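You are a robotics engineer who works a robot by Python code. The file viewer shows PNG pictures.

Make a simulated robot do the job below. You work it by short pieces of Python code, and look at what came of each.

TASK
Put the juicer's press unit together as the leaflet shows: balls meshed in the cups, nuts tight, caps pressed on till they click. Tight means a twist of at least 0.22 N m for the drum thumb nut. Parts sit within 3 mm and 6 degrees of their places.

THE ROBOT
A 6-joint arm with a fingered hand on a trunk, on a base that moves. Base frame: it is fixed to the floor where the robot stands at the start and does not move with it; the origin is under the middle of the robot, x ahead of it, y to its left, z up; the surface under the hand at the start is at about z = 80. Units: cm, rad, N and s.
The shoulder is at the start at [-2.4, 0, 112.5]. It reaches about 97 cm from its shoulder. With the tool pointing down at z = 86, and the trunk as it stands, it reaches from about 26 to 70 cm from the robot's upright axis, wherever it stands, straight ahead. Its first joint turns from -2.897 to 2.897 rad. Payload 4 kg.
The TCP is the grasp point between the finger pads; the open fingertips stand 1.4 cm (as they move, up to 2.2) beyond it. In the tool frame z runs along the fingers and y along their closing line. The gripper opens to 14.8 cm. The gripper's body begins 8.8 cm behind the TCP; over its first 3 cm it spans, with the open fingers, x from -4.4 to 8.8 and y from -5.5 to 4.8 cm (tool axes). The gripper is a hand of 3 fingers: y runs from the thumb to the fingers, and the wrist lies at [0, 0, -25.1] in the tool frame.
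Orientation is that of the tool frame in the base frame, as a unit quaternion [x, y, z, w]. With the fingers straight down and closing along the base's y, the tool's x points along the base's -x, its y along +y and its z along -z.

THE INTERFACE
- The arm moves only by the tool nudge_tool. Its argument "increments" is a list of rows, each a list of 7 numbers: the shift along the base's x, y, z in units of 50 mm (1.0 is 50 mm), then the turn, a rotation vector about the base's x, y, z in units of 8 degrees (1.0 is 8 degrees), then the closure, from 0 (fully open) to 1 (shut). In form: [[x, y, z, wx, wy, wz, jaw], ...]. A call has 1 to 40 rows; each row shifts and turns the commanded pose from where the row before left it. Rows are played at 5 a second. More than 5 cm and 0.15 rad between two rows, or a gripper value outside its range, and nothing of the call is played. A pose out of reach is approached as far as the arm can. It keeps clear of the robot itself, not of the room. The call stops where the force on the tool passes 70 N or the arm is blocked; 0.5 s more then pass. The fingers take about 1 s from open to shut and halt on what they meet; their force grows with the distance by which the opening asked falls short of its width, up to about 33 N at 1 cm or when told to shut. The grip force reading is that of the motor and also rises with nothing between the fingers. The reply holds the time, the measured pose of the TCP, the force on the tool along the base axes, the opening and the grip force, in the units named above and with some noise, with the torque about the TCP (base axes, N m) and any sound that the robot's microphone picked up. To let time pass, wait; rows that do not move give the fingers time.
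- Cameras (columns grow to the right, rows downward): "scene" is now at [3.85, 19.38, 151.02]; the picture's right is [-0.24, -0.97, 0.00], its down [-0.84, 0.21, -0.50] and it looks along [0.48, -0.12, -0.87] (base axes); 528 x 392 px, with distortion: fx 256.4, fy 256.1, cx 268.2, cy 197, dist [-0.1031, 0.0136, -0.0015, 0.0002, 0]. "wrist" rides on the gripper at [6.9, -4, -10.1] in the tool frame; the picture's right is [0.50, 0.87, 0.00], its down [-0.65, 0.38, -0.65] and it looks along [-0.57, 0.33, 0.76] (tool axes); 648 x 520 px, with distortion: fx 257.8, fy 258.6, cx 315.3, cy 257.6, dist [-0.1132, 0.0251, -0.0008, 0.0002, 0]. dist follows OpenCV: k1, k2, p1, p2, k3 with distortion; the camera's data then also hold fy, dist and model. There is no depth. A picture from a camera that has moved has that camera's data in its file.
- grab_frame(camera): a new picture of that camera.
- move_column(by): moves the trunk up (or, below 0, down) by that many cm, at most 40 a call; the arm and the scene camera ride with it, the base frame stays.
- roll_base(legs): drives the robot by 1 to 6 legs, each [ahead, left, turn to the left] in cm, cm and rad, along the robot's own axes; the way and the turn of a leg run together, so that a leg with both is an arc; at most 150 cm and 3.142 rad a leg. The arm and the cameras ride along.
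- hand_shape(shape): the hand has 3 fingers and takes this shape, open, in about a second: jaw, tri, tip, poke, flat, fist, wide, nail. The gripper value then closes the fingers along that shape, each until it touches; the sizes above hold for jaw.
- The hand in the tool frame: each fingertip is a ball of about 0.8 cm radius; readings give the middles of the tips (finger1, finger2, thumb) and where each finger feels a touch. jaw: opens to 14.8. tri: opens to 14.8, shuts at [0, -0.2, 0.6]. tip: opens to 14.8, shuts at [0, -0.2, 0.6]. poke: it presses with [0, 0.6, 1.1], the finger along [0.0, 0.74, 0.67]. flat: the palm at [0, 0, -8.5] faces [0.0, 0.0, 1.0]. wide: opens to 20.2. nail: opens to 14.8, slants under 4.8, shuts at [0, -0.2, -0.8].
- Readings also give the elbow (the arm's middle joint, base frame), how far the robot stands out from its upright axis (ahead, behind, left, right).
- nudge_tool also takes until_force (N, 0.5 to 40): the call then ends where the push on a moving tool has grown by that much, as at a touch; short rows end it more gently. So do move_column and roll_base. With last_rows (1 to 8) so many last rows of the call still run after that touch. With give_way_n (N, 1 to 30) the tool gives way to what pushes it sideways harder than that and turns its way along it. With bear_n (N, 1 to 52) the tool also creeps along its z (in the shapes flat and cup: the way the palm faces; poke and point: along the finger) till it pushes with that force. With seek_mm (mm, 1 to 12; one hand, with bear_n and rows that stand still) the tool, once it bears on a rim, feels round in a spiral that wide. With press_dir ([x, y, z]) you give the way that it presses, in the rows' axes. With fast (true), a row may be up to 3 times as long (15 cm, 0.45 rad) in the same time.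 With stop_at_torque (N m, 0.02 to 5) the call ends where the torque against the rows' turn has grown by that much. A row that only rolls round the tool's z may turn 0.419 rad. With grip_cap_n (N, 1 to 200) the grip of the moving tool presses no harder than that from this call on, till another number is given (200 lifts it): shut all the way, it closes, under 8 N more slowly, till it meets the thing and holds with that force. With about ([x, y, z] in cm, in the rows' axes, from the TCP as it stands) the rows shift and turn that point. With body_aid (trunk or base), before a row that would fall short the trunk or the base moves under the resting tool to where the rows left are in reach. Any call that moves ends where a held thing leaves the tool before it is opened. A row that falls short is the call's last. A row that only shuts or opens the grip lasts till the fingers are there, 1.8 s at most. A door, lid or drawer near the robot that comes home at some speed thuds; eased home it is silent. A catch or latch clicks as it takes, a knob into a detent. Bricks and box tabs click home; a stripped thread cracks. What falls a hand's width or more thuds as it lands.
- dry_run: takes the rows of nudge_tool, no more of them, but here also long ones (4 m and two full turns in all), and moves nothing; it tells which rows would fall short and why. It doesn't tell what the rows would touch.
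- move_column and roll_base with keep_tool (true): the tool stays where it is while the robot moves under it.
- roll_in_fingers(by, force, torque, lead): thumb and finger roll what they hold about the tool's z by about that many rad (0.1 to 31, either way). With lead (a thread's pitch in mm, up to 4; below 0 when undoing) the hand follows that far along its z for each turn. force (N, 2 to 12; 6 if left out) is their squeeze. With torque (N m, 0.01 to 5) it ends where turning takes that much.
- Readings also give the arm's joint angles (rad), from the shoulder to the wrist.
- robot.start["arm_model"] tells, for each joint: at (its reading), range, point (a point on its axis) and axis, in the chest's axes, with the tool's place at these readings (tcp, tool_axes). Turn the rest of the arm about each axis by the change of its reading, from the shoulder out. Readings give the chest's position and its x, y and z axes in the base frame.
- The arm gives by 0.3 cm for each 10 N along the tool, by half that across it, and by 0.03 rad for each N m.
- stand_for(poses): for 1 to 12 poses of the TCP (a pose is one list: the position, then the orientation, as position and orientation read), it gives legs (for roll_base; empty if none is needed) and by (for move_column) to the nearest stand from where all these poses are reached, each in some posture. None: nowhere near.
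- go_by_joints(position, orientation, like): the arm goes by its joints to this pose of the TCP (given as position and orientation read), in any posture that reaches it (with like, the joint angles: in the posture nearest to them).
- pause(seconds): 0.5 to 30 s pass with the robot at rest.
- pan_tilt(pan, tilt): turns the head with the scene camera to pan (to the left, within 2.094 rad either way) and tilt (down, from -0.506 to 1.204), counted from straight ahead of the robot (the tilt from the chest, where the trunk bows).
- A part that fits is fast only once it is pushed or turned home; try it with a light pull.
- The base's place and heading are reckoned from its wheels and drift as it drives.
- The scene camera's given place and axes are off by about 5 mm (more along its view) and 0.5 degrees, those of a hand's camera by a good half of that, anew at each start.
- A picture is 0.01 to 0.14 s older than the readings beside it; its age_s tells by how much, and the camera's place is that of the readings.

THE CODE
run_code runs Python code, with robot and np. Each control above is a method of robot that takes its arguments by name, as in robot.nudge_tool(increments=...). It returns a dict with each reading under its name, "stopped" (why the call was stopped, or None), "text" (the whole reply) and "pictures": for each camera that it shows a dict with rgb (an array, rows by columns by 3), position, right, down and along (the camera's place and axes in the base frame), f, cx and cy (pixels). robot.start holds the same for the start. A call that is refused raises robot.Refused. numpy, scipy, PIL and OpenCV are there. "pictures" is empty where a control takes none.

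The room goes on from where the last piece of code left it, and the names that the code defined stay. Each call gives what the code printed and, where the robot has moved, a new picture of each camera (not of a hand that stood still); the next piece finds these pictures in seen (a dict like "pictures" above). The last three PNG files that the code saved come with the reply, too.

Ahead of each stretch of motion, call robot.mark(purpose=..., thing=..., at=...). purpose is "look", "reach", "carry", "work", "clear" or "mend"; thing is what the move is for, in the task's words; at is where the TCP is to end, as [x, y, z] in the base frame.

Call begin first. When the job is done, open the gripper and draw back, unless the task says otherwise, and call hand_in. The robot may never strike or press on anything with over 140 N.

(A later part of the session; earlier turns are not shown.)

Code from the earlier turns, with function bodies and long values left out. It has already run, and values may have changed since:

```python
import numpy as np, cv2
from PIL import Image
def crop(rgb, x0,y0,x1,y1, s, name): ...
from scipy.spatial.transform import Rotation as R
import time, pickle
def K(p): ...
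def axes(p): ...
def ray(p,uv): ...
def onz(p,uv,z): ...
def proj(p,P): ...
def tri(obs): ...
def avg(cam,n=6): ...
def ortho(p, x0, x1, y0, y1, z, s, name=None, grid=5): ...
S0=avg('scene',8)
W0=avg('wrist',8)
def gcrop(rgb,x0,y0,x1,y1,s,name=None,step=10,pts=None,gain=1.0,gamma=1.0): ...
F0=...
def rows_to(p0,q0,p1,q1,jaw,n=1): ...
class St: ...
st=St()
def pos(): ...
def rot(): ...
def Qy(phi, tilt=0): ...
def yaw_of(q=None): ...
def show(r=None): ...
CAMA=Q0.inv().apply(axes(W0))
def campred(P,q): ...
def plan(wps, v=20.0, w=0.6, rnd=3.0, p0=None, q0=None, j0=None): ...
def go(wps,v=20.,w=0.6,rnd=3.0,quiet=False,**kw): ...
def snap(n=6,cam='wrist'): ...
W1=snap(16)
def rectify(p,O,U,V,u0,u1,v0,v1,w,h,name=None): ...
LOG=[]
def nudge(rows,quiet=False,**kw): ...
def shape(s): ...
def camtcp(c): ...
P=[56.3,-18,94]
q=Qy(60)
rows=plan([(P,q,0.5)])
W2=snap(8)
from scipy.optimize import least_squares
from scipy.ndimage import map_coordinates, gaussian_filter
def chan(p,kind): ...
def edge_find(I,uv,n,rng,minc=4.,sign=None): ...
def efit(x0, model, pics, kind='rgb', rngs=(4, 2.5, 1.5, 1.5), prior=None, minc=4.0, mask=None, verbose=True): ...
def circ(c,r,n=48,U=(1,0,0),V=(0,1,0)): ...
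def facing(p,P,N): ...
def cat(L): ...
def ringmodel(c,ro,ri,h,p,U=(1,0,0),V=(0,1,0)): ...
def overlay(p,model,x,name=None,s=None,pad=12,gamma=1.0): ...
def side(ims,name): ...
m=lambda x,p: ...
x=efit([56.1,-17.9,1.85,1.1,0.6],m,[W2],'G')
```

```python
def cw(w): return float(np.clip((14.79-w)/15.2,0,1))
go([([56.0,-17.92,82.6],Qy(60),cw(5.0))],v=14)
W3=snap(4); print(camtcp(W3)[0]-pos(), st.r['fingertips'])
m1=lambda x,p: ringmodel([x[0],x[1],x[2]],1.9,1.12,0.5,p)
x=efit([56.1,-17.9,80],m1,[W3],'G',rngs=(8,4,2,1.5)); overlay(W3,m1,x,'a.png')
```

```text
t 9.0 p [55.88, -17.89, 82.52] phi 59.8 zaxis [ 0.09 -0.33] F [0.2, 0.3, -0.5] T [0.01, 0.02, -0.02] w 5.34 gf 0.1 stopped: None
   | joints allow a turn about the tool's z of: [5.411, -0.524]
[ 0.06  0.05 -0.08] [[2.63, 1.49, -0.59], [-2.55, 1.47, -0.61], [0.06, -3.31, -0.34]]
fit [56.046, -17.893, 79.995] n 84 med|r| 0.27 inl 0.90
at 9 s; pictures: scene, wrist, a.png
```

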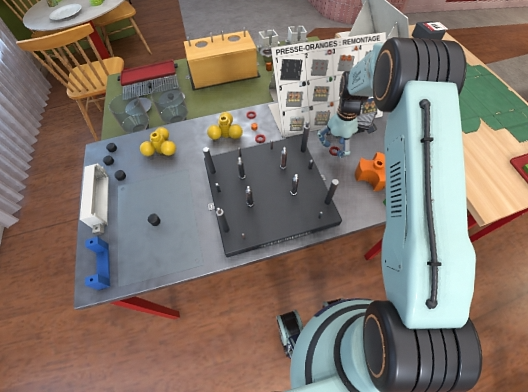

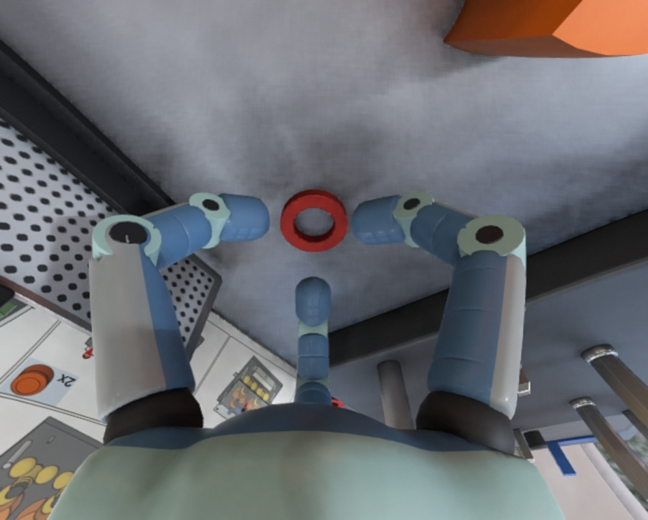

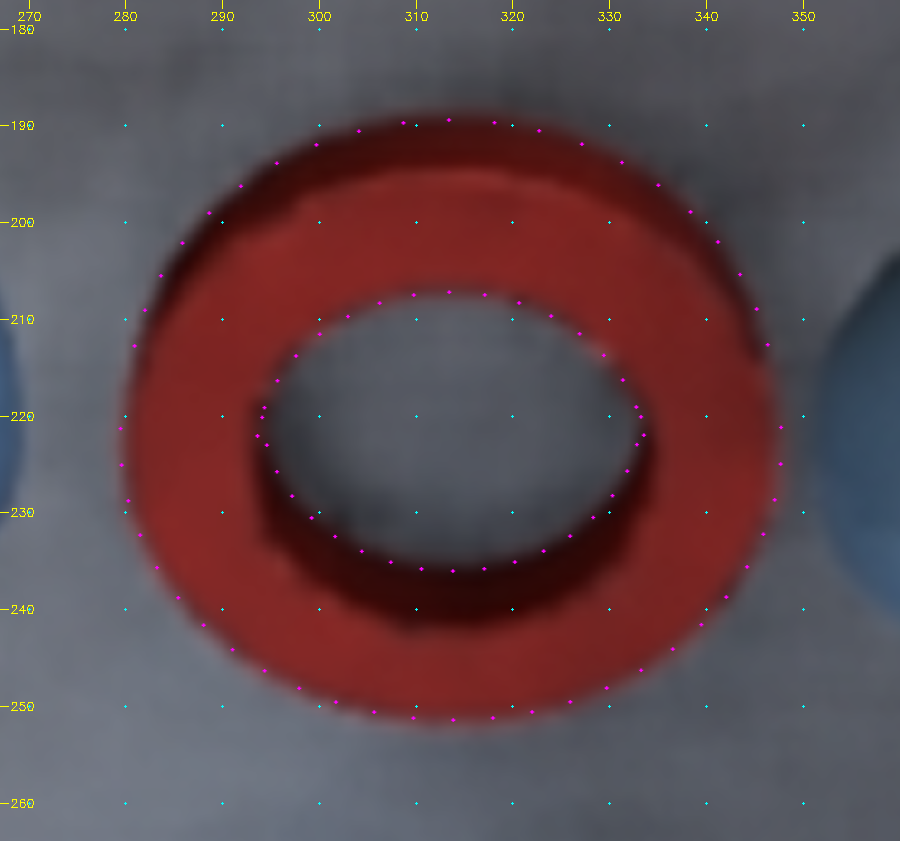

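```python
def line(d,step=0.5,jaw=None,dr=(0,0,0)):
    d=np.array(d,float); n=max(1,int(np.ceil(np.linalg.norm(d)/step)))
    return [[float(a) for a in list(d/n/5)+list(np.array(dr)/n/8)+[st.jaw if jaw is None else jaw]]]*n
def still(n,jaw=None): return [[0,0,0,0,0,0,float(st.jaw if jaw is None else jaw)]]*n
nudge(line([0.04,0.15,-1.3],0.65)+line([0,0,-1.5],0.3),until_force=3)
print(st.r['fingertips'])
nudge(still(5,1.0),grip_cap_n=5,bear_n=3)
print(st.r['text'])
```

```text
t 11.0 p [55.99, -17.78, 80.36] phi 59.8 zaxis [ 0.09 -0.33] F [0.5, 0.2, 0.5] T [0.02, -0.05, 0.0] w 5.22 gf 0.1 stopped: stopped in row 8: the force on the tool changed by as much as was asked; the commanded pose now lies on the row's line, as far along as the tool got
   | touch: [-, [-2.58, 1.72, 0.37], -]
   | joints allow a turn about the tool's z of: [5.411, -0.524]
   | stopped in row 8: the force on the tool changed by as much as was asked; the commanded pose now lies on the row's line, as far along as the tool got
[[2.91, 1.69, -0.5], [-2.96, 1.66, -0.43], [0.04, -3.35, -0.47]]
t 13.9 p [55.97, -17.8, 80.4] phi 59.8 zaxis [ 0.09 -0.33] F [-0.4, -1.4, 2.7] T [-0.02, -0.01, 0.0] w 3.94 gf 5.6 stopped: None
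   | mean force: [0.11, 0.99, 2.9]
   | touch: [[1.48, 0.55, -0.28], [-1.43, 0.74, -0.29], [0.03, -2.3, -0.34]]
   | joints allow a turn about the tool's z of: [5.411, -0.524]
time_s: 13.9
position: [55.97, -17.8, 80.4]
orientation: [-0.257, 0.966, -0.003, 0.0]
contact_force: [-0.4, -1.4, 2.7]
mean force: [0.11, 0.99, 2.9]
wrist_torque: [-0.02, -0.01, 0.0]
grip_width: 3.94
grip_force: 5.6
shape: nail
fingertips: [[1.81, 1.09, -0.88], [-1.81, 0.96, -0.89], [0.0, -2.95, -0.97]]
touch: [[1.48, 0.55, -0.28], [-1.43, 0.74, -0.29], [0.03, -2.3, -0.34]]
joint angles: [0.291, 0.923, 0.0, 1.328, 0.049, 0.759, -2.414]
elbow: [30.75, -9.41, 127.72]
joints allow a turn about the tool's z of: [5.411, -0.524]
trunk travel left (down, up): [-27.5, 4.2]
robot x, y, heading: [0.14, 0.1, 0.003]
stands out: [61.6, 27.8, 34.7, 27.3]
chest position: [-5.51, -0.02, 112.98]
chest axes: [[0.9912, -0.0001, -0.1321], [0.0001, 1.0, -0.0001], [0.1321, 0.0001, 0.9912]]
head pan, tilt: [-0.239, 1.051]
at 14 s; pictures: scene, wrist
```

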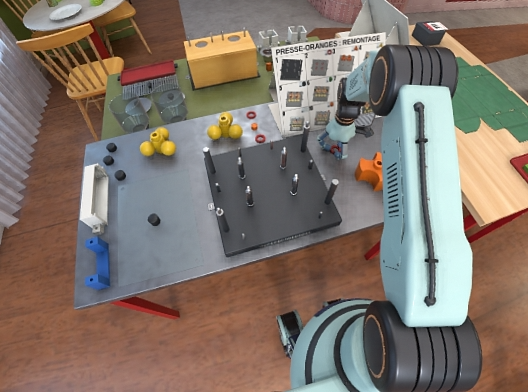

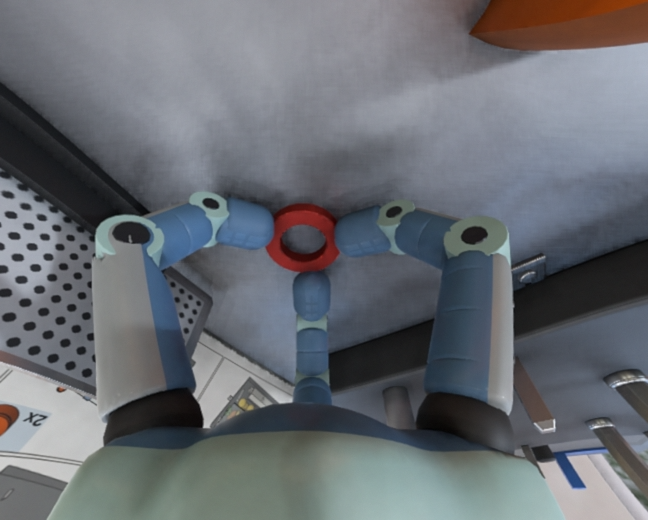

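```python
W4=snap(4)
robot.mark(purpose='carry',thing='red ring 1',at=[51.6,3.1,84])
p0=pos()
rows=line([0,0,1.6],0.8)+plan([([55.3,-16.5,97],None),([53,-4,97.5],None),([51.6,3.15,94.5],None)],p0=p0+[0,0,1.6],v=18)
nudge(rows); print(st.r['fingertips'])
W5=snap(6); print(camtcp(W5)[0]-pos(),camtcp(W4)[0]-W4['tcp'])
gcrop(W5['rgb'],250,170,370,290,8,'a.png')
```

```text
t 17.4 p [51.47, 3.1, 94.38] phi 59.8 zaxis [ 0.09 -0.33] F [0.4, -0.1, 0.4] T [0.01, -0.01, 0.01] w 3.89 gf 4.5 stopped: None
   | touch: [[1.44, 0.4, -0.26], [-1.48, 0.69, -0.2], [-0.4, -2.5, -0.2]]
   | joints allow a turn about the tool's z of: [4.887, -0.873]
[[1.81, 1.09, -0.88], [-1.77, 0.83, -0.9], [0.0, -2.95, -0.97]]
[0.26 0.09 0.04] [ 0.2   0.04 -0.03]
at 17 s; pictures: scene, wrist, a.png
```

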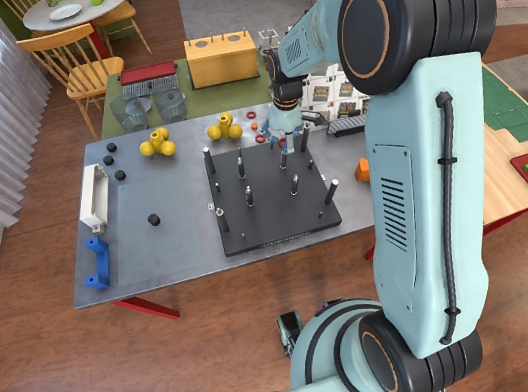

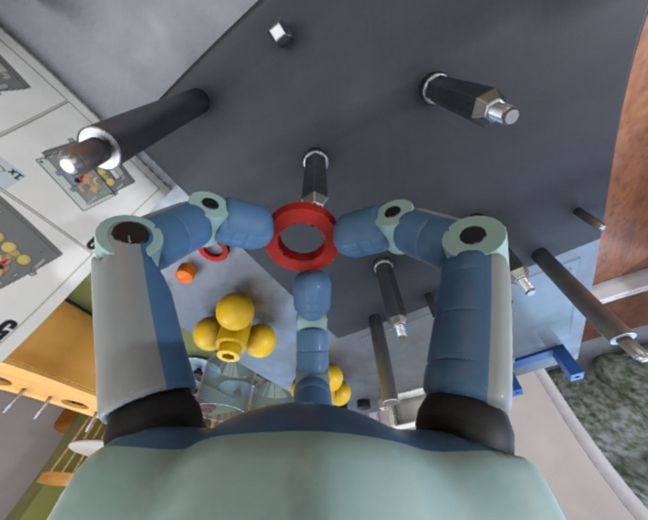

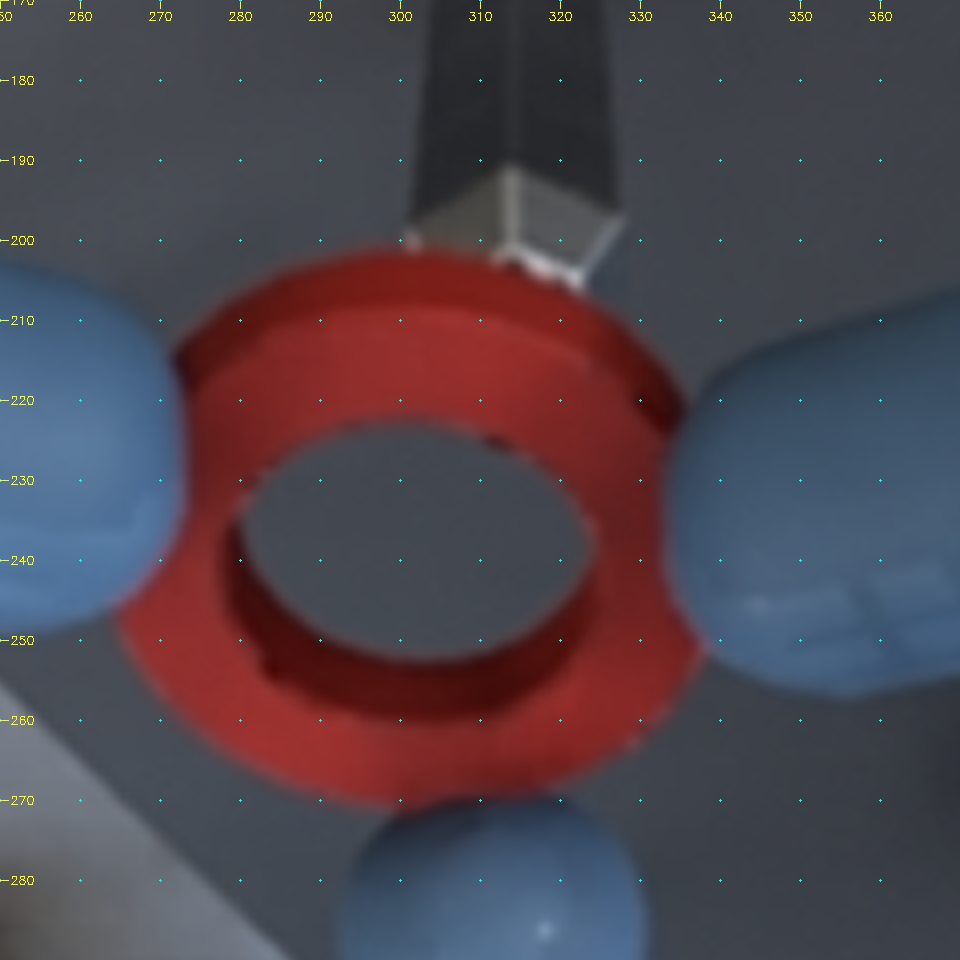

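```python
gcrop(W5['rgb'],410,60,530,140,11,'a.png',gamma=0.7)
gcrop(W5['rgb'],50,75,220,190,8,'b.png',gamma=0.7)
side([gcrop(W5['rgb'],260,10,340,210,6,gamma=0.6),gcrop(W5['rgb'],350,240,450,420,6,gamma=0.7)],'c.png')
```

```text
at 17 s; pictures: a.png, b.png, c.png
```

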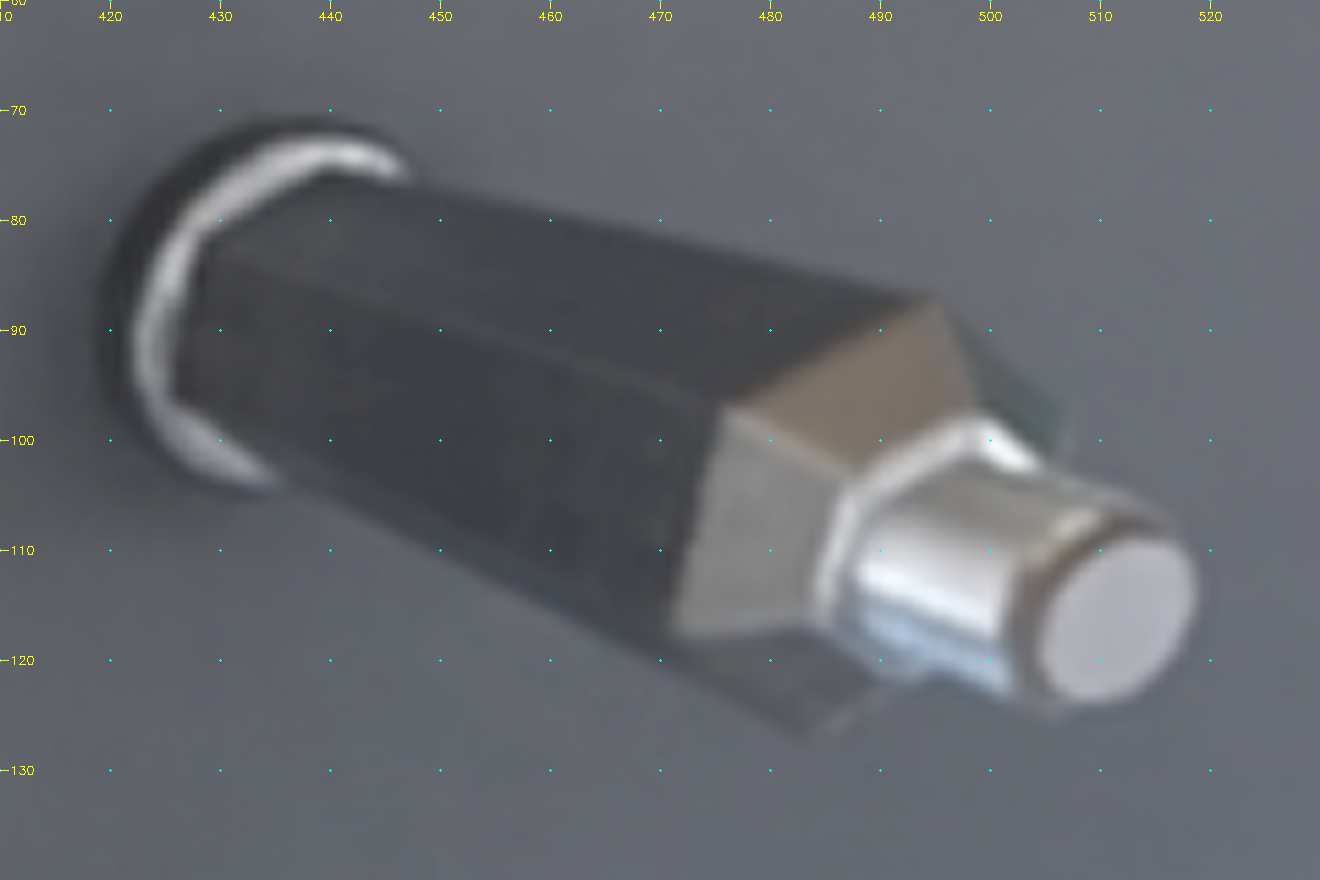

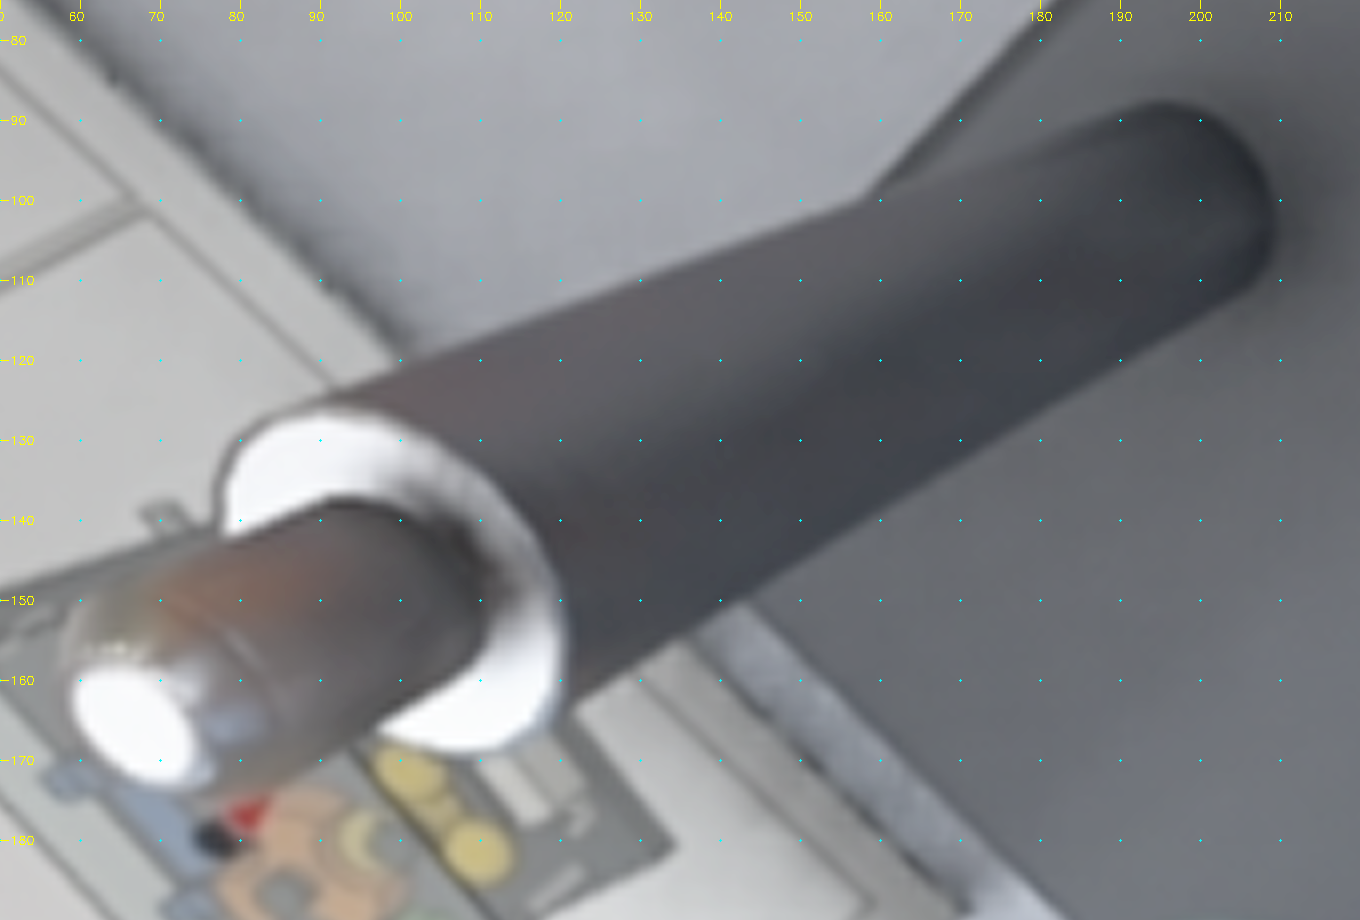

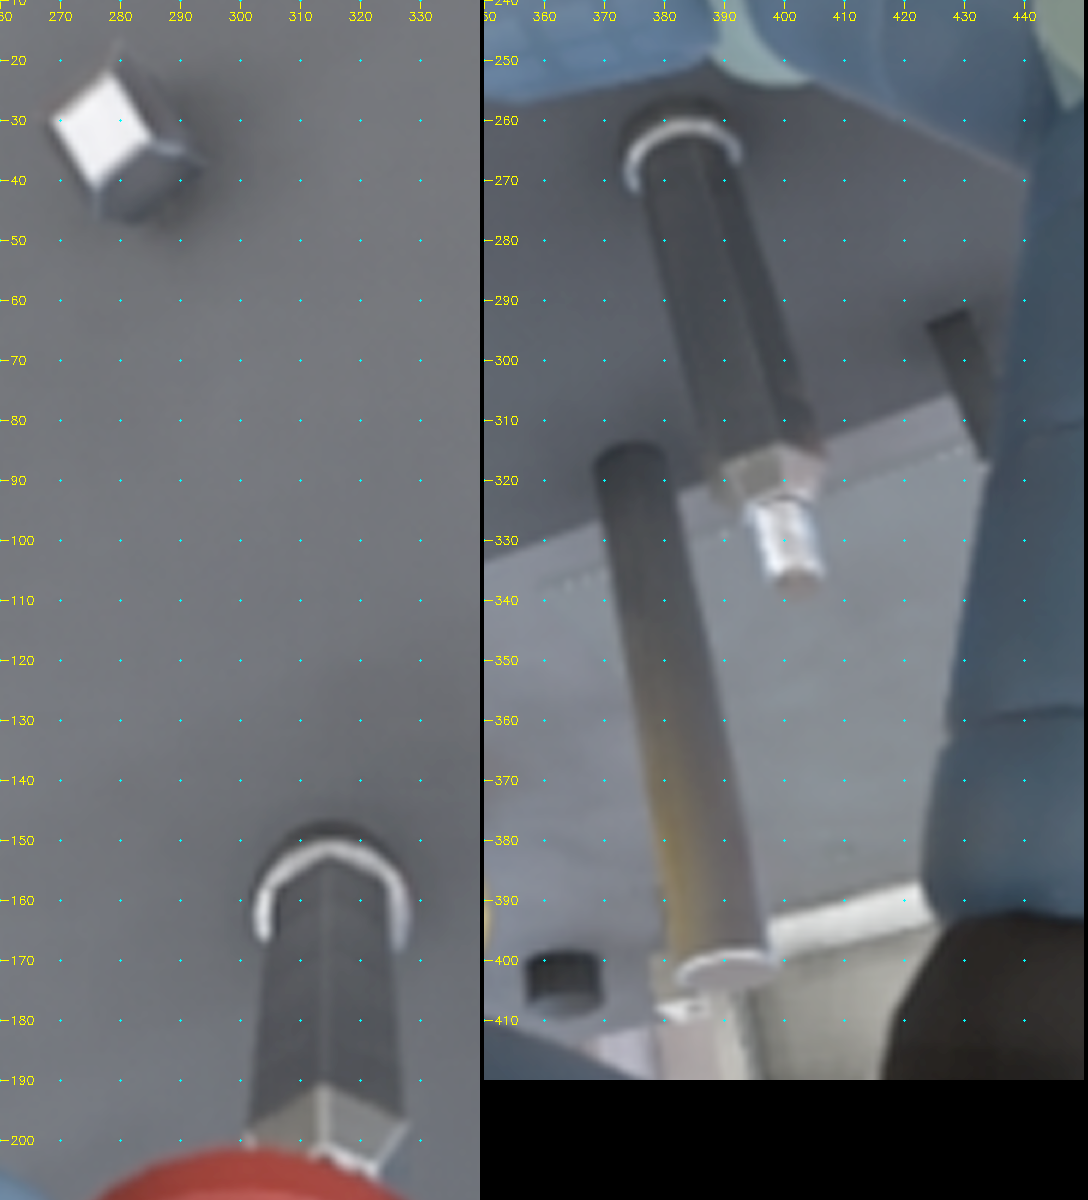

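```python
G=dict(xs=5.2,ys=6.88,zp=82.5,zc=83.1,rc=1.0,Rh=0.88,zh=90.3,Rt=0.52,zt=90.9,rs=0.4,zs=92.2,rst=0.33,
       xpr=10.1,xpf=-11.25,yp=15.65,rp=0.9,zpo=93.85,rpst=0.45,zpst=95.5,xq=2.25,yq=15.15,aq=0.42,aqt=0.33,zq=86.6,
       xpf2=-15.3,ypf2=11.43,zpf2=85.9,xpr2=13.83,ypr2=5.65,zpr2=86.6,rpin=0.3,x0=-18.1,x1=17.0,yw=17.6,zb=80.0)
EZ=np.array([0,0,1.])
def seg(a,b,n,valid=True,m=0.12):
    a=np.asarray(a,float); b=np.asarray(b,float); t=np.linspace(m,1-m,n)[:,None]
    return a+(b-a)*t, np.repeat(((b-a)/np.linalg.norm(b-a))[None],n,0), np.full(n,bool(valid))
def cylsil(c,r,z0,z1,C,n=8,m=0.1):
    d=C[:2]-np.asarray(c[:2]); D=np.linalg.norm(d); a=np.arctan2(d[1],d[0]); b=np.arccos(min(r/D,1))
    return [seg([c[0]+r*np.cos(a+s*b),c[1]+r*np.sin(a+s*b),z0],[c[0]+r*np.cos(a+s*b),c[1]+r*np.sin(a+s*b),z1],n,True,m) for s in (1,-1)]
def arc(c,r,z,C,n=16,near=None):
    P,T,N=circ([c[0],c[1],z],r,n); f=((C-P)[:,:2]*N[:,:2]).sum(1)/np.linalg.norm((C-P)[:,:2],axis=1)
    return P,T,(np.ones(n,bool) if near is None else (f>near if near>=-0.99 else f<0))
def plate_edges(g,C,skip=()):
    L=[]; occ=[]; own=[]
    def add(e,o): L.append(e); own.append(np.full(len(e[0]),o))
    for sx in (1,-1):
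        for sy in (1,-1):
            c=np.array([sx*g['xs'],sy*g['ys']]); o=len(occ); occ.append((c,g['Rh'],g['zs']))
            a=np.arange(7)*np.pi/3; V=np.c_[np.cos(a),np.sin(a)]; an=a[:6]+np.pi/6; Nn=np.c_[np.cos(an),np.sin(an)]
            f=((C[:2]-c-Nn*g['Rh']*0.866)*Nn).sum(1)/np.linalg.norm(C[:2]-c)
            on='shaft' not in skip and ('shaft',sx,sy) not in skip
            for k in range(6):
                add(seg([*(c+g['Rh']*V[k]),g['zc']+0.6],[*(c+g['Rh']*V[k]),g['zh']],8,on and (f[k]>0)!=(f[k-1]>0)),o)
                add(seg([*(c+g['Rh']*V[k]),g['zh']],[*(c+g['Rh']*V[k+1]),g['zh']],3,on and f[k]>0.15,0.25),o)
                add(seg([*(c+g['Rt']*V[k]),g['zt']],[*(c+g['Rt']*V[k+1]),g['zt']],1,False,0.5),o)
            P,T,v=arc(c,g['rc'],g['zc'],C,20,-0.1); add((P,T,v&on),o)
            P,T,v=arc(c,g['rst'],g['zs'],C,10); add((P,T,v&on),o)
            for P,T,v in cylsil(c,g['rs'],g['zt']+0.3,g['zs']-0.2,C,2): add((P,T,v&on),o)
            c=np.array([g['xpr'] if sx>0 else g['xpf'],sy*g['yp']]); o=len(occ); occ.append((c,g['rp'],g['zpo']))
            for e in cylsil(c,g['rp'],g['zp'],g['zpo'],C,12): add(e,o)
            add(arc(c,g['rp'],g['zp'],C,16,0.2),o)
            add(arc(c,g['rp']-0.02,g['zpo'],C,24,-0.2 if sx*sy<0 else None),o)
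            if sx*sy<0:
                for e in cylsil(c,g['rpst'],g['zpo'],g['zpst']-0.4,C,3): add(e,o)
            c=np.array([g['xpr2'],sy*g['ypr2']]) if sx>0 else np.array([g['xpf2'],sy*g['ypf2']]); zt=g['zpr2'] if sx>0 else g['zpf2']
            o=len(occ); occ.append((c,g['rpin'],zt)); on='pins' not in skip
            for P,T,v in cylsil(c,g['rpin'],g['zp'],zt-0.4,C,5): add((P,T,v&on),o)
            P,T,v=arc(c,g['rpin'],g['zp'],C,8,0.3); add((P,T,v&on),o)
    for sy in (1,-1):
        c=np.array([g['xq'],sy*g['yq']]); o=len(occ); occ.append((c,g['aq'],g['zq'])); V=np.array([[1,-1],[1,1],[-1,1],[-1,-1],[1,-1.]]); Nn=np.array([[1,0],[0,1],[-1,0],[0,-1.]])
        f=((C[:2]-c-Nn*g['aq'])*Nn).sum(1); on='sq' not in skip
        for k in range(4):
            add(seg([*(c+g['aqt']*V[k]),g['zq']],[*(c+g['aqt']*V[k+1]),g['zq']],2,on,0.3),o)
            add(seg([*(c+g['aq']*V[k]),g['zp']],[*(c+g['aq']*V[k]),g['zq']-0.6],4,on and (f[k]>0)!=(f[k-1]>0) and np.linalg.norm(C[:2]-c)>6),o)
    V=np.array([[g['x1'],-g['yw']],[g['x1'],g['yw']],[g['x0'],g['yw']],[g['x0'],-g['yw']],[g['x1'],-g['yw']]]); Nn=np.array([[1,0],[0,1],[-1,0],[0,-1.]])
    for k in range(4):
        f=(C[:2]-V[k])@Nn[k]
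        add(seg([*V[k],g['zp']],[*V[k+1],g['zp']],40,f<-1,0.03),-1)
        add(seg([*V[k],g['zb']],[*V[k+1],g['zb']],40,False,0.03),-1)
    P,T,v=cat(L); own=np.concatenate(own)
    d=C-P
    for i,(c,r,zt) in enumerate(occ):
        t=np.clip(((c-P[:,:2])*d[:,:2]).sum(1)/(d[:,:2]**2).sum(1),0,np.clip((zt-P[:,2])/d[:,2],0,1))
        v=v&~((np.linalg.norm(P[:,:2]+t[:,None]*d[:,:2]-c,axis=1)<r+0.25)&(own!=i)&(t>0))
    return P,T,v
def Rz(a): c,s=np.cos(a),np.sin(a); return np.array([[c,-s,0],[s,c,0],[0,0,1.]])
def handmask(p):
    if 'mask' in p: return p['mask']
    m=np.ones(p['rgb'].shape[:2],np.uint8)
    if 'tips' in p and m.shape[0]==520:
        cv2.fillPoly(m,[np.array([(30,520),(70,455),(88,420),(78,250),(100,210),(160,210),(180,290),(205,390),(210,420),(285,398),(290,300),(338,300),(338,398),(410,415),(415,385),(436,300),(440,230),(470,208),(530,212),(545,250),(525,440),(575,520)])],0)
        uv=proj(p,p['tcp']+p['q'].apply(p['tips']))
        for k,(kn,th) in enumerate((((485,232),66),((313,330),50),((128,232),66))):
            mid=(np.array(kn)*0.45+uv[k]*0.55)+[0,-14 if k!=1 else 0]
            cv2.polylines(m,[np.array([kn,mid,uv[k]]).round().astype(np.int32)],False,0,th)
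    a=p['rgb'].astype(float); sat=(a.max(2)-a.min(2))/(a.max(2)+10)
    m[cv2.dilate(((sat>0.42)).astype(np.uint8),np.ones((5,5),np.uint8))>0]=0
    p['mask']=m; return m
def maskf(p,uv):
    m=handmask(p); u=np.clip(np.nan_to_num(uv[:,0]).round(),0,m.shape[1]-1).astype(int); v=np.clip(np.nan_to_num(uv[:,1]).round(),0,m.shape[0]-1).astype(int)
    return m[v,u]>0
def infront(p,P):
    c=(P-np.asarray(p['position']))@axes(p).T
    return (c[:,2]>2)&(np.hypot(c[:,0],c[:,1])<1.9*c[:,2])
def plate_model(g,pose,p,skip=()):
    Rm=Rz(np.radians(pose[2])); O=np.array([pose[0],pose[1],0])
    P,T,v=plate_edges(g,Rm.T@(np.asarray(p['position'])-O),skip)
    P=P@Rm.T+O; return P,T@Rm.T,v&infront(p,P)
PL=np.array([46.3,9.4,2.9])
def draw(p,P,v=None,s=2,name=None,gamma=0.7,box=None):
    uv=proj(p,P if v is None else P[v]); h,w=p['rgb'].shape[:2]
    return gcrop(p['rgb'],*(box or (0,0,w,h)),s,name,step=100 if s<4 else 10,pts=uv,gamma=gamma)
for nm,p in (('a.png',W5),('b.png',W2)):
    P,T,v=plate_model(G,PL,p); draw(p,P,v&maskf(p,proj(p,P)),2.4,nm)
```

```text
at 17 s; pictures: a.png, b.png
```

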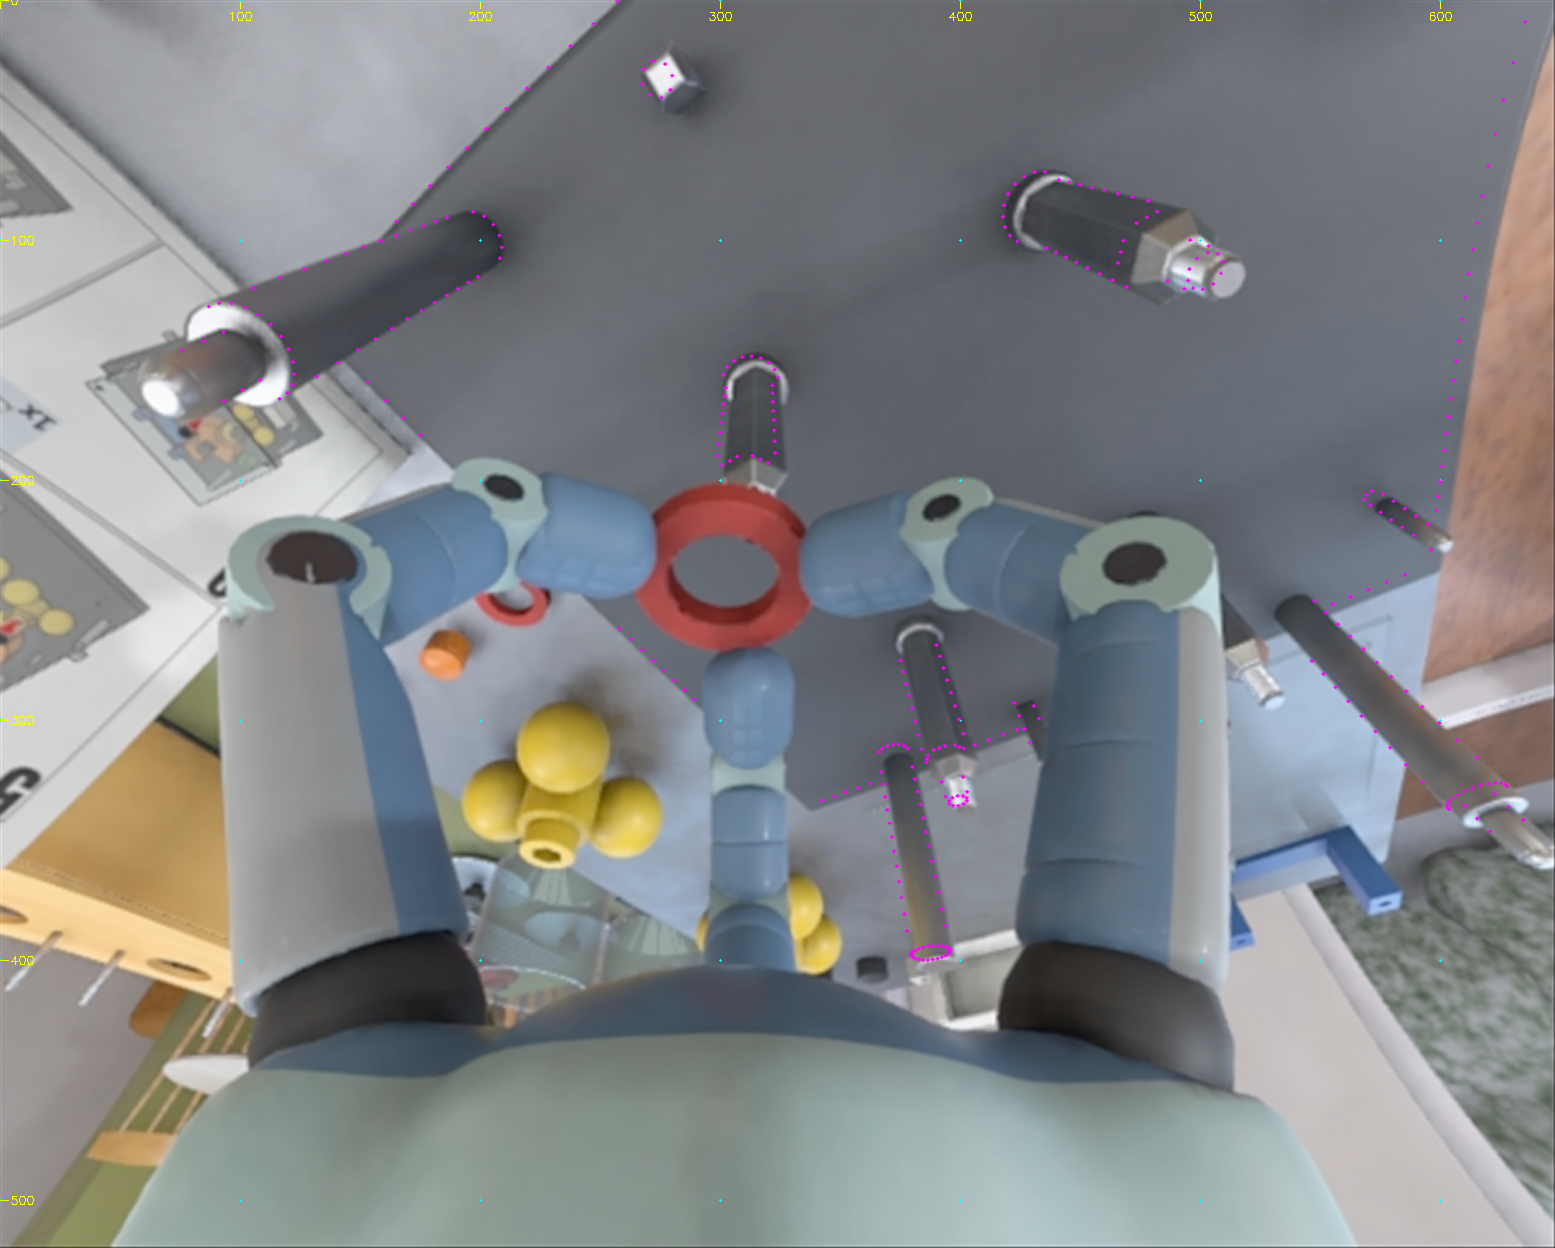

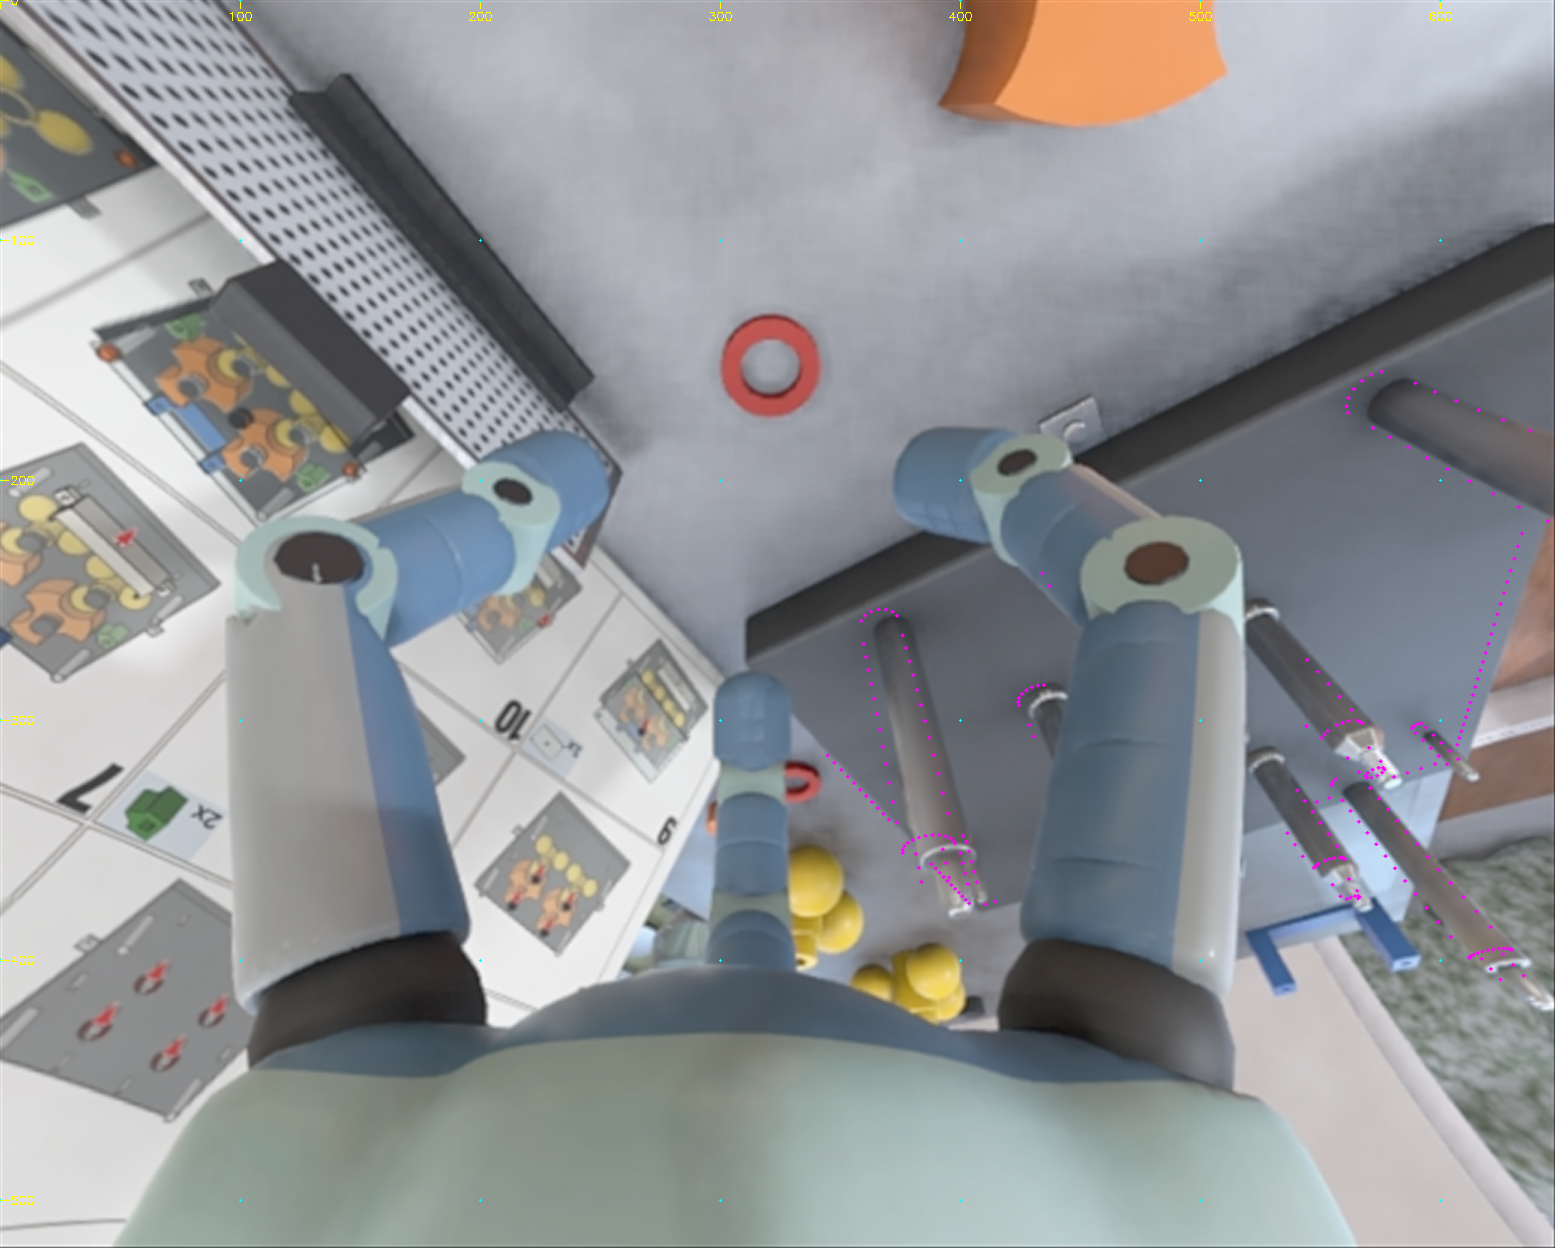

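```python
def keypt(g,k):
    t,n=k.split('_'); sx=1 if n[0]=='R' else -1; sy=1 if n[-1]=='L' else -1
    if t=='stud': return [sx*g['xs'],sy*g['ys'],g['zs']]
    if t=='col': return [sx*g['xs'],sy*g['ys'],g['zc']]
    if t in('post','pbase','pstud'): return [g['xpr'] if sx>0 else g['xpf'],sy*g['yp'],{'post':g['zpo'],'pbase':g['zp'],'pstud':g['zpst']}[t]]
    if t=='sq': return [g['xq'],sy*g['yq'],g['zq']]
    if t=='pin': return [g['xpr2'],sy*g['ypr2'],g['zpr2']] if sx>0 else [g['xpf2'],sy*g['ypf2'],g['zpf2']]
    if t in('corn','cornb'): return [g['x1'] if sx>0 else g['x0'],sy*g['yw'],g['zp'] if t=='corn' else g['zb']]
    if t=='hex': a=np.radians(float(n[2:-1])); return [sx*g['xs']+g['Rh']*np.cos(a),sy*g['ys']+g['Rh']*np.sin(a),g['zh']]
def toW(P,pose=None):
    pose=PL if pose is None else pose
    return np.asarray(P,float)@Rz(np.radians(pose[2])).T+[pose[0],pose[1],0]
nm={'shRR':'stud_RR','shRL':'stud_RL','shFR':'stud_FR','shFL':'stud_FL','bRR':'col_RR','bRL':'col_RL','bFR':'col_FR','bFL':'col_FL','postFR':'post_FR','postRL':'post_RL','studRR':'pstud_RR','postRR':'post_RR','sqR':'sq_RR','sqL':'sq_RL','pinFR':'pin_FR','pinRR':'pin_RR','pinRL':'pin_RL','cornFR':'corn_FR'}
OBS=[({nm[k]:v[0] for k,v in F0.items() if k in nm},S0),({nm[k]:v[1] for k,v in F0.items() if k in nm},W0),
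({'stud_FR':(580,326),'stud_FL':(568.5,378.3),'post_RR':(395,358),'pstud_RR':(400,379.5),'pbase_RR':(372,262),'post_FL':(628.5,403),'pstud_FL':(645,419.5),'pin_FL':(613.5,323.5),'corn_FL':(604.5,320.3),'corn_RR':(311,276.5),'cornb_RR':(311,259.5),'pin_RR':(409,374.3),'corn_RL':(411,379),'pbase_FL':(565,329.5),'pbase_FR':(580,167)},W2),
({'stud_FR':(511.5,116.4),'col_FR':(436,88.5),'col_RR':(315.2,162),'col_RL':(383.5,267.5),'stud_RL':(402,336.5),'post_RR':(99.5,148),'pstud_RR':(66.8,165.8),'pbase_RR':(197,101),'sq_RR':(277,31.5),'post_RL':(390.5,401.5),'pbase_RL':(374.5,317.5),'stud_FL':(530,291.7),'post_FL':(623,337),'pbase_FL':(539,254),'pin_FL':(602,227),'corn_RL':(337.5,336.5),'corn_FL':(600,238.3),'hex_RR240R':(313.8,190.5),'hex_RR180R':(327.6,197),'hex_FR0R':(471,117.7),'hex_FR300R':(475.7,96.7),'hex_FR240R':(494.7,87.2)},W5)]
def corrected(p,mount,d=None):
    # mount: 3 shift (cm) + 3 turn (deg) in camera axes; d: 3 shift + 3 turn in base axes
    A=axes(p); c={k:p[k] for k in p if k not in('position','right','down','along')}
    C=np.asarray(p['position'])+np.asarray(mount[:3])@A
    A=R.from_rotvec(np.radians(mount[3:])).as_matrix()@A
    if d is not None: C=C+d[:3]; A=R.from_rotvec(np.radians(d[3:])).apply(A)
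    c['position']=C; c['right'],c['down'],c['along']=A; return c
gk=[k for k in G]; g0=np.array([G[k] for k in gk]); ng=len(gk)
def unpack(x,npic): return dict(zip(gk,x[:ng])),x[ng:ng+3],x[ng+3:ng+9],x[ng+9:ng+15],x[ng+15:].reshape(npic,6)
def camof(p,mw,ms,d): return corrected(p,mw if p['rgb'].shape[0]==520 else ms,d)
def pri(npic): return np.r_[[0.1 if k[0] in 'rRa' else 1.0 for k in gk],[5,5,5],[.2]*3+[.3]*3,[.5]*3+[.5]*3,([.08]*3+[.08]*3)*npic]
x0=np.r_[g0,PL,np.zeros(12+6*len(OBS))]
def res(x):
    g,pl,mw,ms,d=unpack(x,len(OBS)); r=[]
    for (o,p),di in zip(OBS,d):
        r.append((proj(camof(p,mw,ms,di),toW([keypt(g,k) for k in o],pl))-np.array(list(o.values()))).ravel()/0.5)
    return np.r_[np.concatenate(r),(x-x0)/pri(len(OBS))]
s=least_squares(res,x0,loss='soft_l1'); g,pl,mw,ms,d=unpack(s.x,len(OBS))
print({k:round(float(v),2) for k,v in g.items()},pl,mw,ms,d,sep='\n')
for (o,p),di in zip(OBS,d):
    e=proj(camof(p,mw,ms,di),toW([keypt(g,k) for k in o],pl))-np.array(list(o.values())); print(np.sqrt((e**2).mean()),[(k,v.round(1).tolist()) for k,v in zip(o,e) if np.abs(v).max()>1])
xpt=s.x.copy()
```

```text
{'xs': 5.12, 'ys': 6.79, 'zp': 82.98, 'zc': 83.56, 'rc': 1.0, 'Rh': 0.91, 'zh': 90.6, 'Rt': 0.52, 'zt': 90.9, 'rs': 0.4, 'zs': 92.49, 'rst': 0.33, 'xpr': 9.92, 'xpf': -11.2, 'yp': 15.53, 'rp': 0.9, 'zpo': 94.19, 'rpst': 0.45, 'zpst': 95.98, 'xq': 2.19, 'yq': 15.0, 'aq': 0.42, 'aqt': 0.33, 'zq': 86.99, 'xpf2': -15.12, 'ypf2': 11.28, 'zpf2': 86.14, 'xpr2': 11.14, 'ypr2': 4.86, 'zpr2': 89.84, 'rpin': 0.3, 'x0': -17.89, 'x1': 16.73, 'yw': 17.39, 'zb': 80.05}
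[45.92  9.27  2.77]
[ 0.12 -0.19  0.01  0.01  0.02  0.05]
[ 0.18  0.29  0.28 -0.13 -0.02 -0.18]
[[-0.   -0.   -0.01  0.   -0.   -0.  ]
 [-0.    0.07  0.07  0.16 -0.07  0.04]
 [ 0.11 -0.01 -0.   -0.19  0.01 -0.01]
 [-0.08 -0.04 -0.12 -0.02 -0.01 -0.03]]
0.5494326093199667 [('pin_RL', [2.9, -0.3])]
1.932414994933622 [('pin_RR', [8.9, 3.5]), ('pin_RL', [5.8, 2.5])]
2.4916136563907614 [('corn_FL', [5.5, -0.8]), ('pin_RR', [-0.2, -11.9]), ('corn_RL', [-2.5, 1.8]), ('pbase_FL', [0.1, -1.2])]
0.5506722144363493 [('col_RL', [-0.8, -1.3]), ('stud_RL', [0.3, 1.1]), ('pbase_FL', [-0.3, -1.5]), ('corn_RL', [0.5, 1.6])]
at 17 s; pictures: none, as the robot has not moved
```

```python
o=OBS[2][0]; o['pin_RL']=o.pop('pin_RR'); o.pop('corn_FL'); o.pop('corn_RL')
s=least_squares(res,x0,loss='soft_l1'); xpt=s.x.copy()
def bigfit(x,pics,rngs=(2.5,1.5,1.2),skips=None,xp=None,sig=None):
    n=len(pics); xp=x.copy() if xp is None else xp; sig=pri(n) if sig is None else sig
    skips=skips or [()]*n
    for rng in rngs:
        g,pl,mw,ms,d=unpack(x,n); D=[]
        for p,di,sk in zip(pics,d,skips):
            c=camof(p,mw,ms,di); P,T,v=plate_model(g,pl,c,sk)
            uv=proj(c,P); t=proj(c,P+1e-3*T)-uv; t/=np.linalg.norm(t,axis=1,keepdims=True)+1e-12; nn=np.c_[t[:,1],-t[:,0]]
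            v=v&maskf(p,uv)
            o,ok,gg=edge_find(np.sqrt(p['rgb'].astype(float))*16,uv,nn,rng,4.); ok&=v
            D.append((uv+nn*o[:,None],nn,ok))
        def one(g,pl,mw,ms,di,i):
            c=camof(pics[i],mw,ms,di); e,nn,ok=D[i]
            return ((proj(c,plate_model(g,pl,c,skips[i])[0][ok])-e[ok])*nn[ok]).sum(1)
        for it in range(3):
            g,pl,mw,ms,d=unpack(x,n); H=np.diag(1/sig**2); b=-(x-xp)/sig**2; rs=[]
            for i in range(n):
                r0=one(g,pl,mw,ms,d[i],i); rs.append(r0); idx=[k for k in list(range(ng+15))+list(range(ng+15+6*i,ng+21+6*i)) if sig[k]>1e-5]
                if it==0:
                    J=np.zeros((len(r0),len(x)))
                    for k in idx:
                        y=x.copy(); y[k]+=1e-4; u=unpack(y,n); J[:,k]=(one(*u[:4],u[4][i],i)-r0)/1e-4
                    D[i]=D[i]; bigfit.J[i]=J
                J=bigfit.J[i]; w=1/(1+(r0/0.4)**2)/0.8**2
                H+=J.T@(J*w[:,None]); b-=J.T@(w*r0)
            x=x+np.linalg.solve(H,b)
    print([(len(r),round(float(np.median(np.abs(r))),2)) for r in rs]); bigfit.sd=np.sqrt(np.diag(np.linalg.inv(H)))
    return x
bigfit.J={}
pics=[S0,W0,W2,W5,W3,W4]
x=np.r_[xpt,np.zeros(12)]; x[gk.index('zt')]=91.3
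xp=x.copy(); xp[ng+3:]=0
t0=time.time(); x=bigfit(x,pics,xp=xp); print(time.time()-t0)
g,pl,mw,ms,d=unpack(x,len(pics)); print({k:round(float(v),2) for k,v in g.items()},pl,mw,ms,d,sep='\n'); print(bigfit.sd[ng:ng+15])
c=camof(W5,mw,ms,d[3]); P,T,v=plate_model(g,pl,c); draw(c,P,v&maskf(W5,proj(c,P)),2.4,'a.png')
c=camof(W3,mw,ms,d[4]); P,T,v=plate_model(g,pl,c); draw(c,P,v&maskf(W3,proj(c,P)),4,'b.png',box=(320,200,648,520))
```

```text
[(546, 0.18), (451, 0.2), (240, 0.22), (340, 0.18), (65, 0.18), (58, 0.16)]
15.561596393585205
{'xs': 5.1, 'ys': 6.79, 'zp': 83.27, 'zc': 83.73, 'rc': 0.98, 'Rh': 0.89, 'zh': 90.87, 'Rt': 0.52, 'zt': 91.3, 'rs': 0.38, 'zs': 92.78, 'rst': 0.3, 'xpr': 9.89, 'xpf': -11.1, 'yp': 15.47, 'rp': 0.87, 'zpo': 94.39, 'rpst': 0.48, 'zpst': 96.0, 'xq': 2.2, 'yq': 14.95, 'aq': 0.46, 'aqt': 0.34, 'zq': 87.1, 'xpf2': -15.1, 'ypf2': 11.29, 'zpf2': 86.14, 'xpr2': 13.75, 'ypr2': 5.46, 'zpr2': 86.87, 'rpin': 0.37, 'x0': -17.85, 'x1': 16.66, 'yw': 17.36, 'zb': 80.05}
[45.89  9.21  2.64]
[ 0.18 -0.08 -0.08 -0.05  0.08 -0.06]
[ 0.4   0.14  0.39 -0.09  0.13 -0.27]
[[-0.   -0.01 -0.01  0.01 -0.   -0.  ]
 [-0.    0.07  0.09  0.11 -0.05  0.03]
 [ 0.02  0.02 -0.02 -0.02  0.04 -0.03]
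 [-0.08 -0.09 -0.05 -0.06 -0.02  0.02]
 [ 0.08 -0.01 -0.03 -0.05 -0.01 -0.04]
 [-0.02  0.02  0.01  0.   -0.02  0.01]]
[0.15 0.15 0.16 0.16 0.16 0.17 0.06 0.11 0.12 0.24 0.24 0.23 0.17 0.16 0.17]
at 17 s; pictures: a.png, b.png
```

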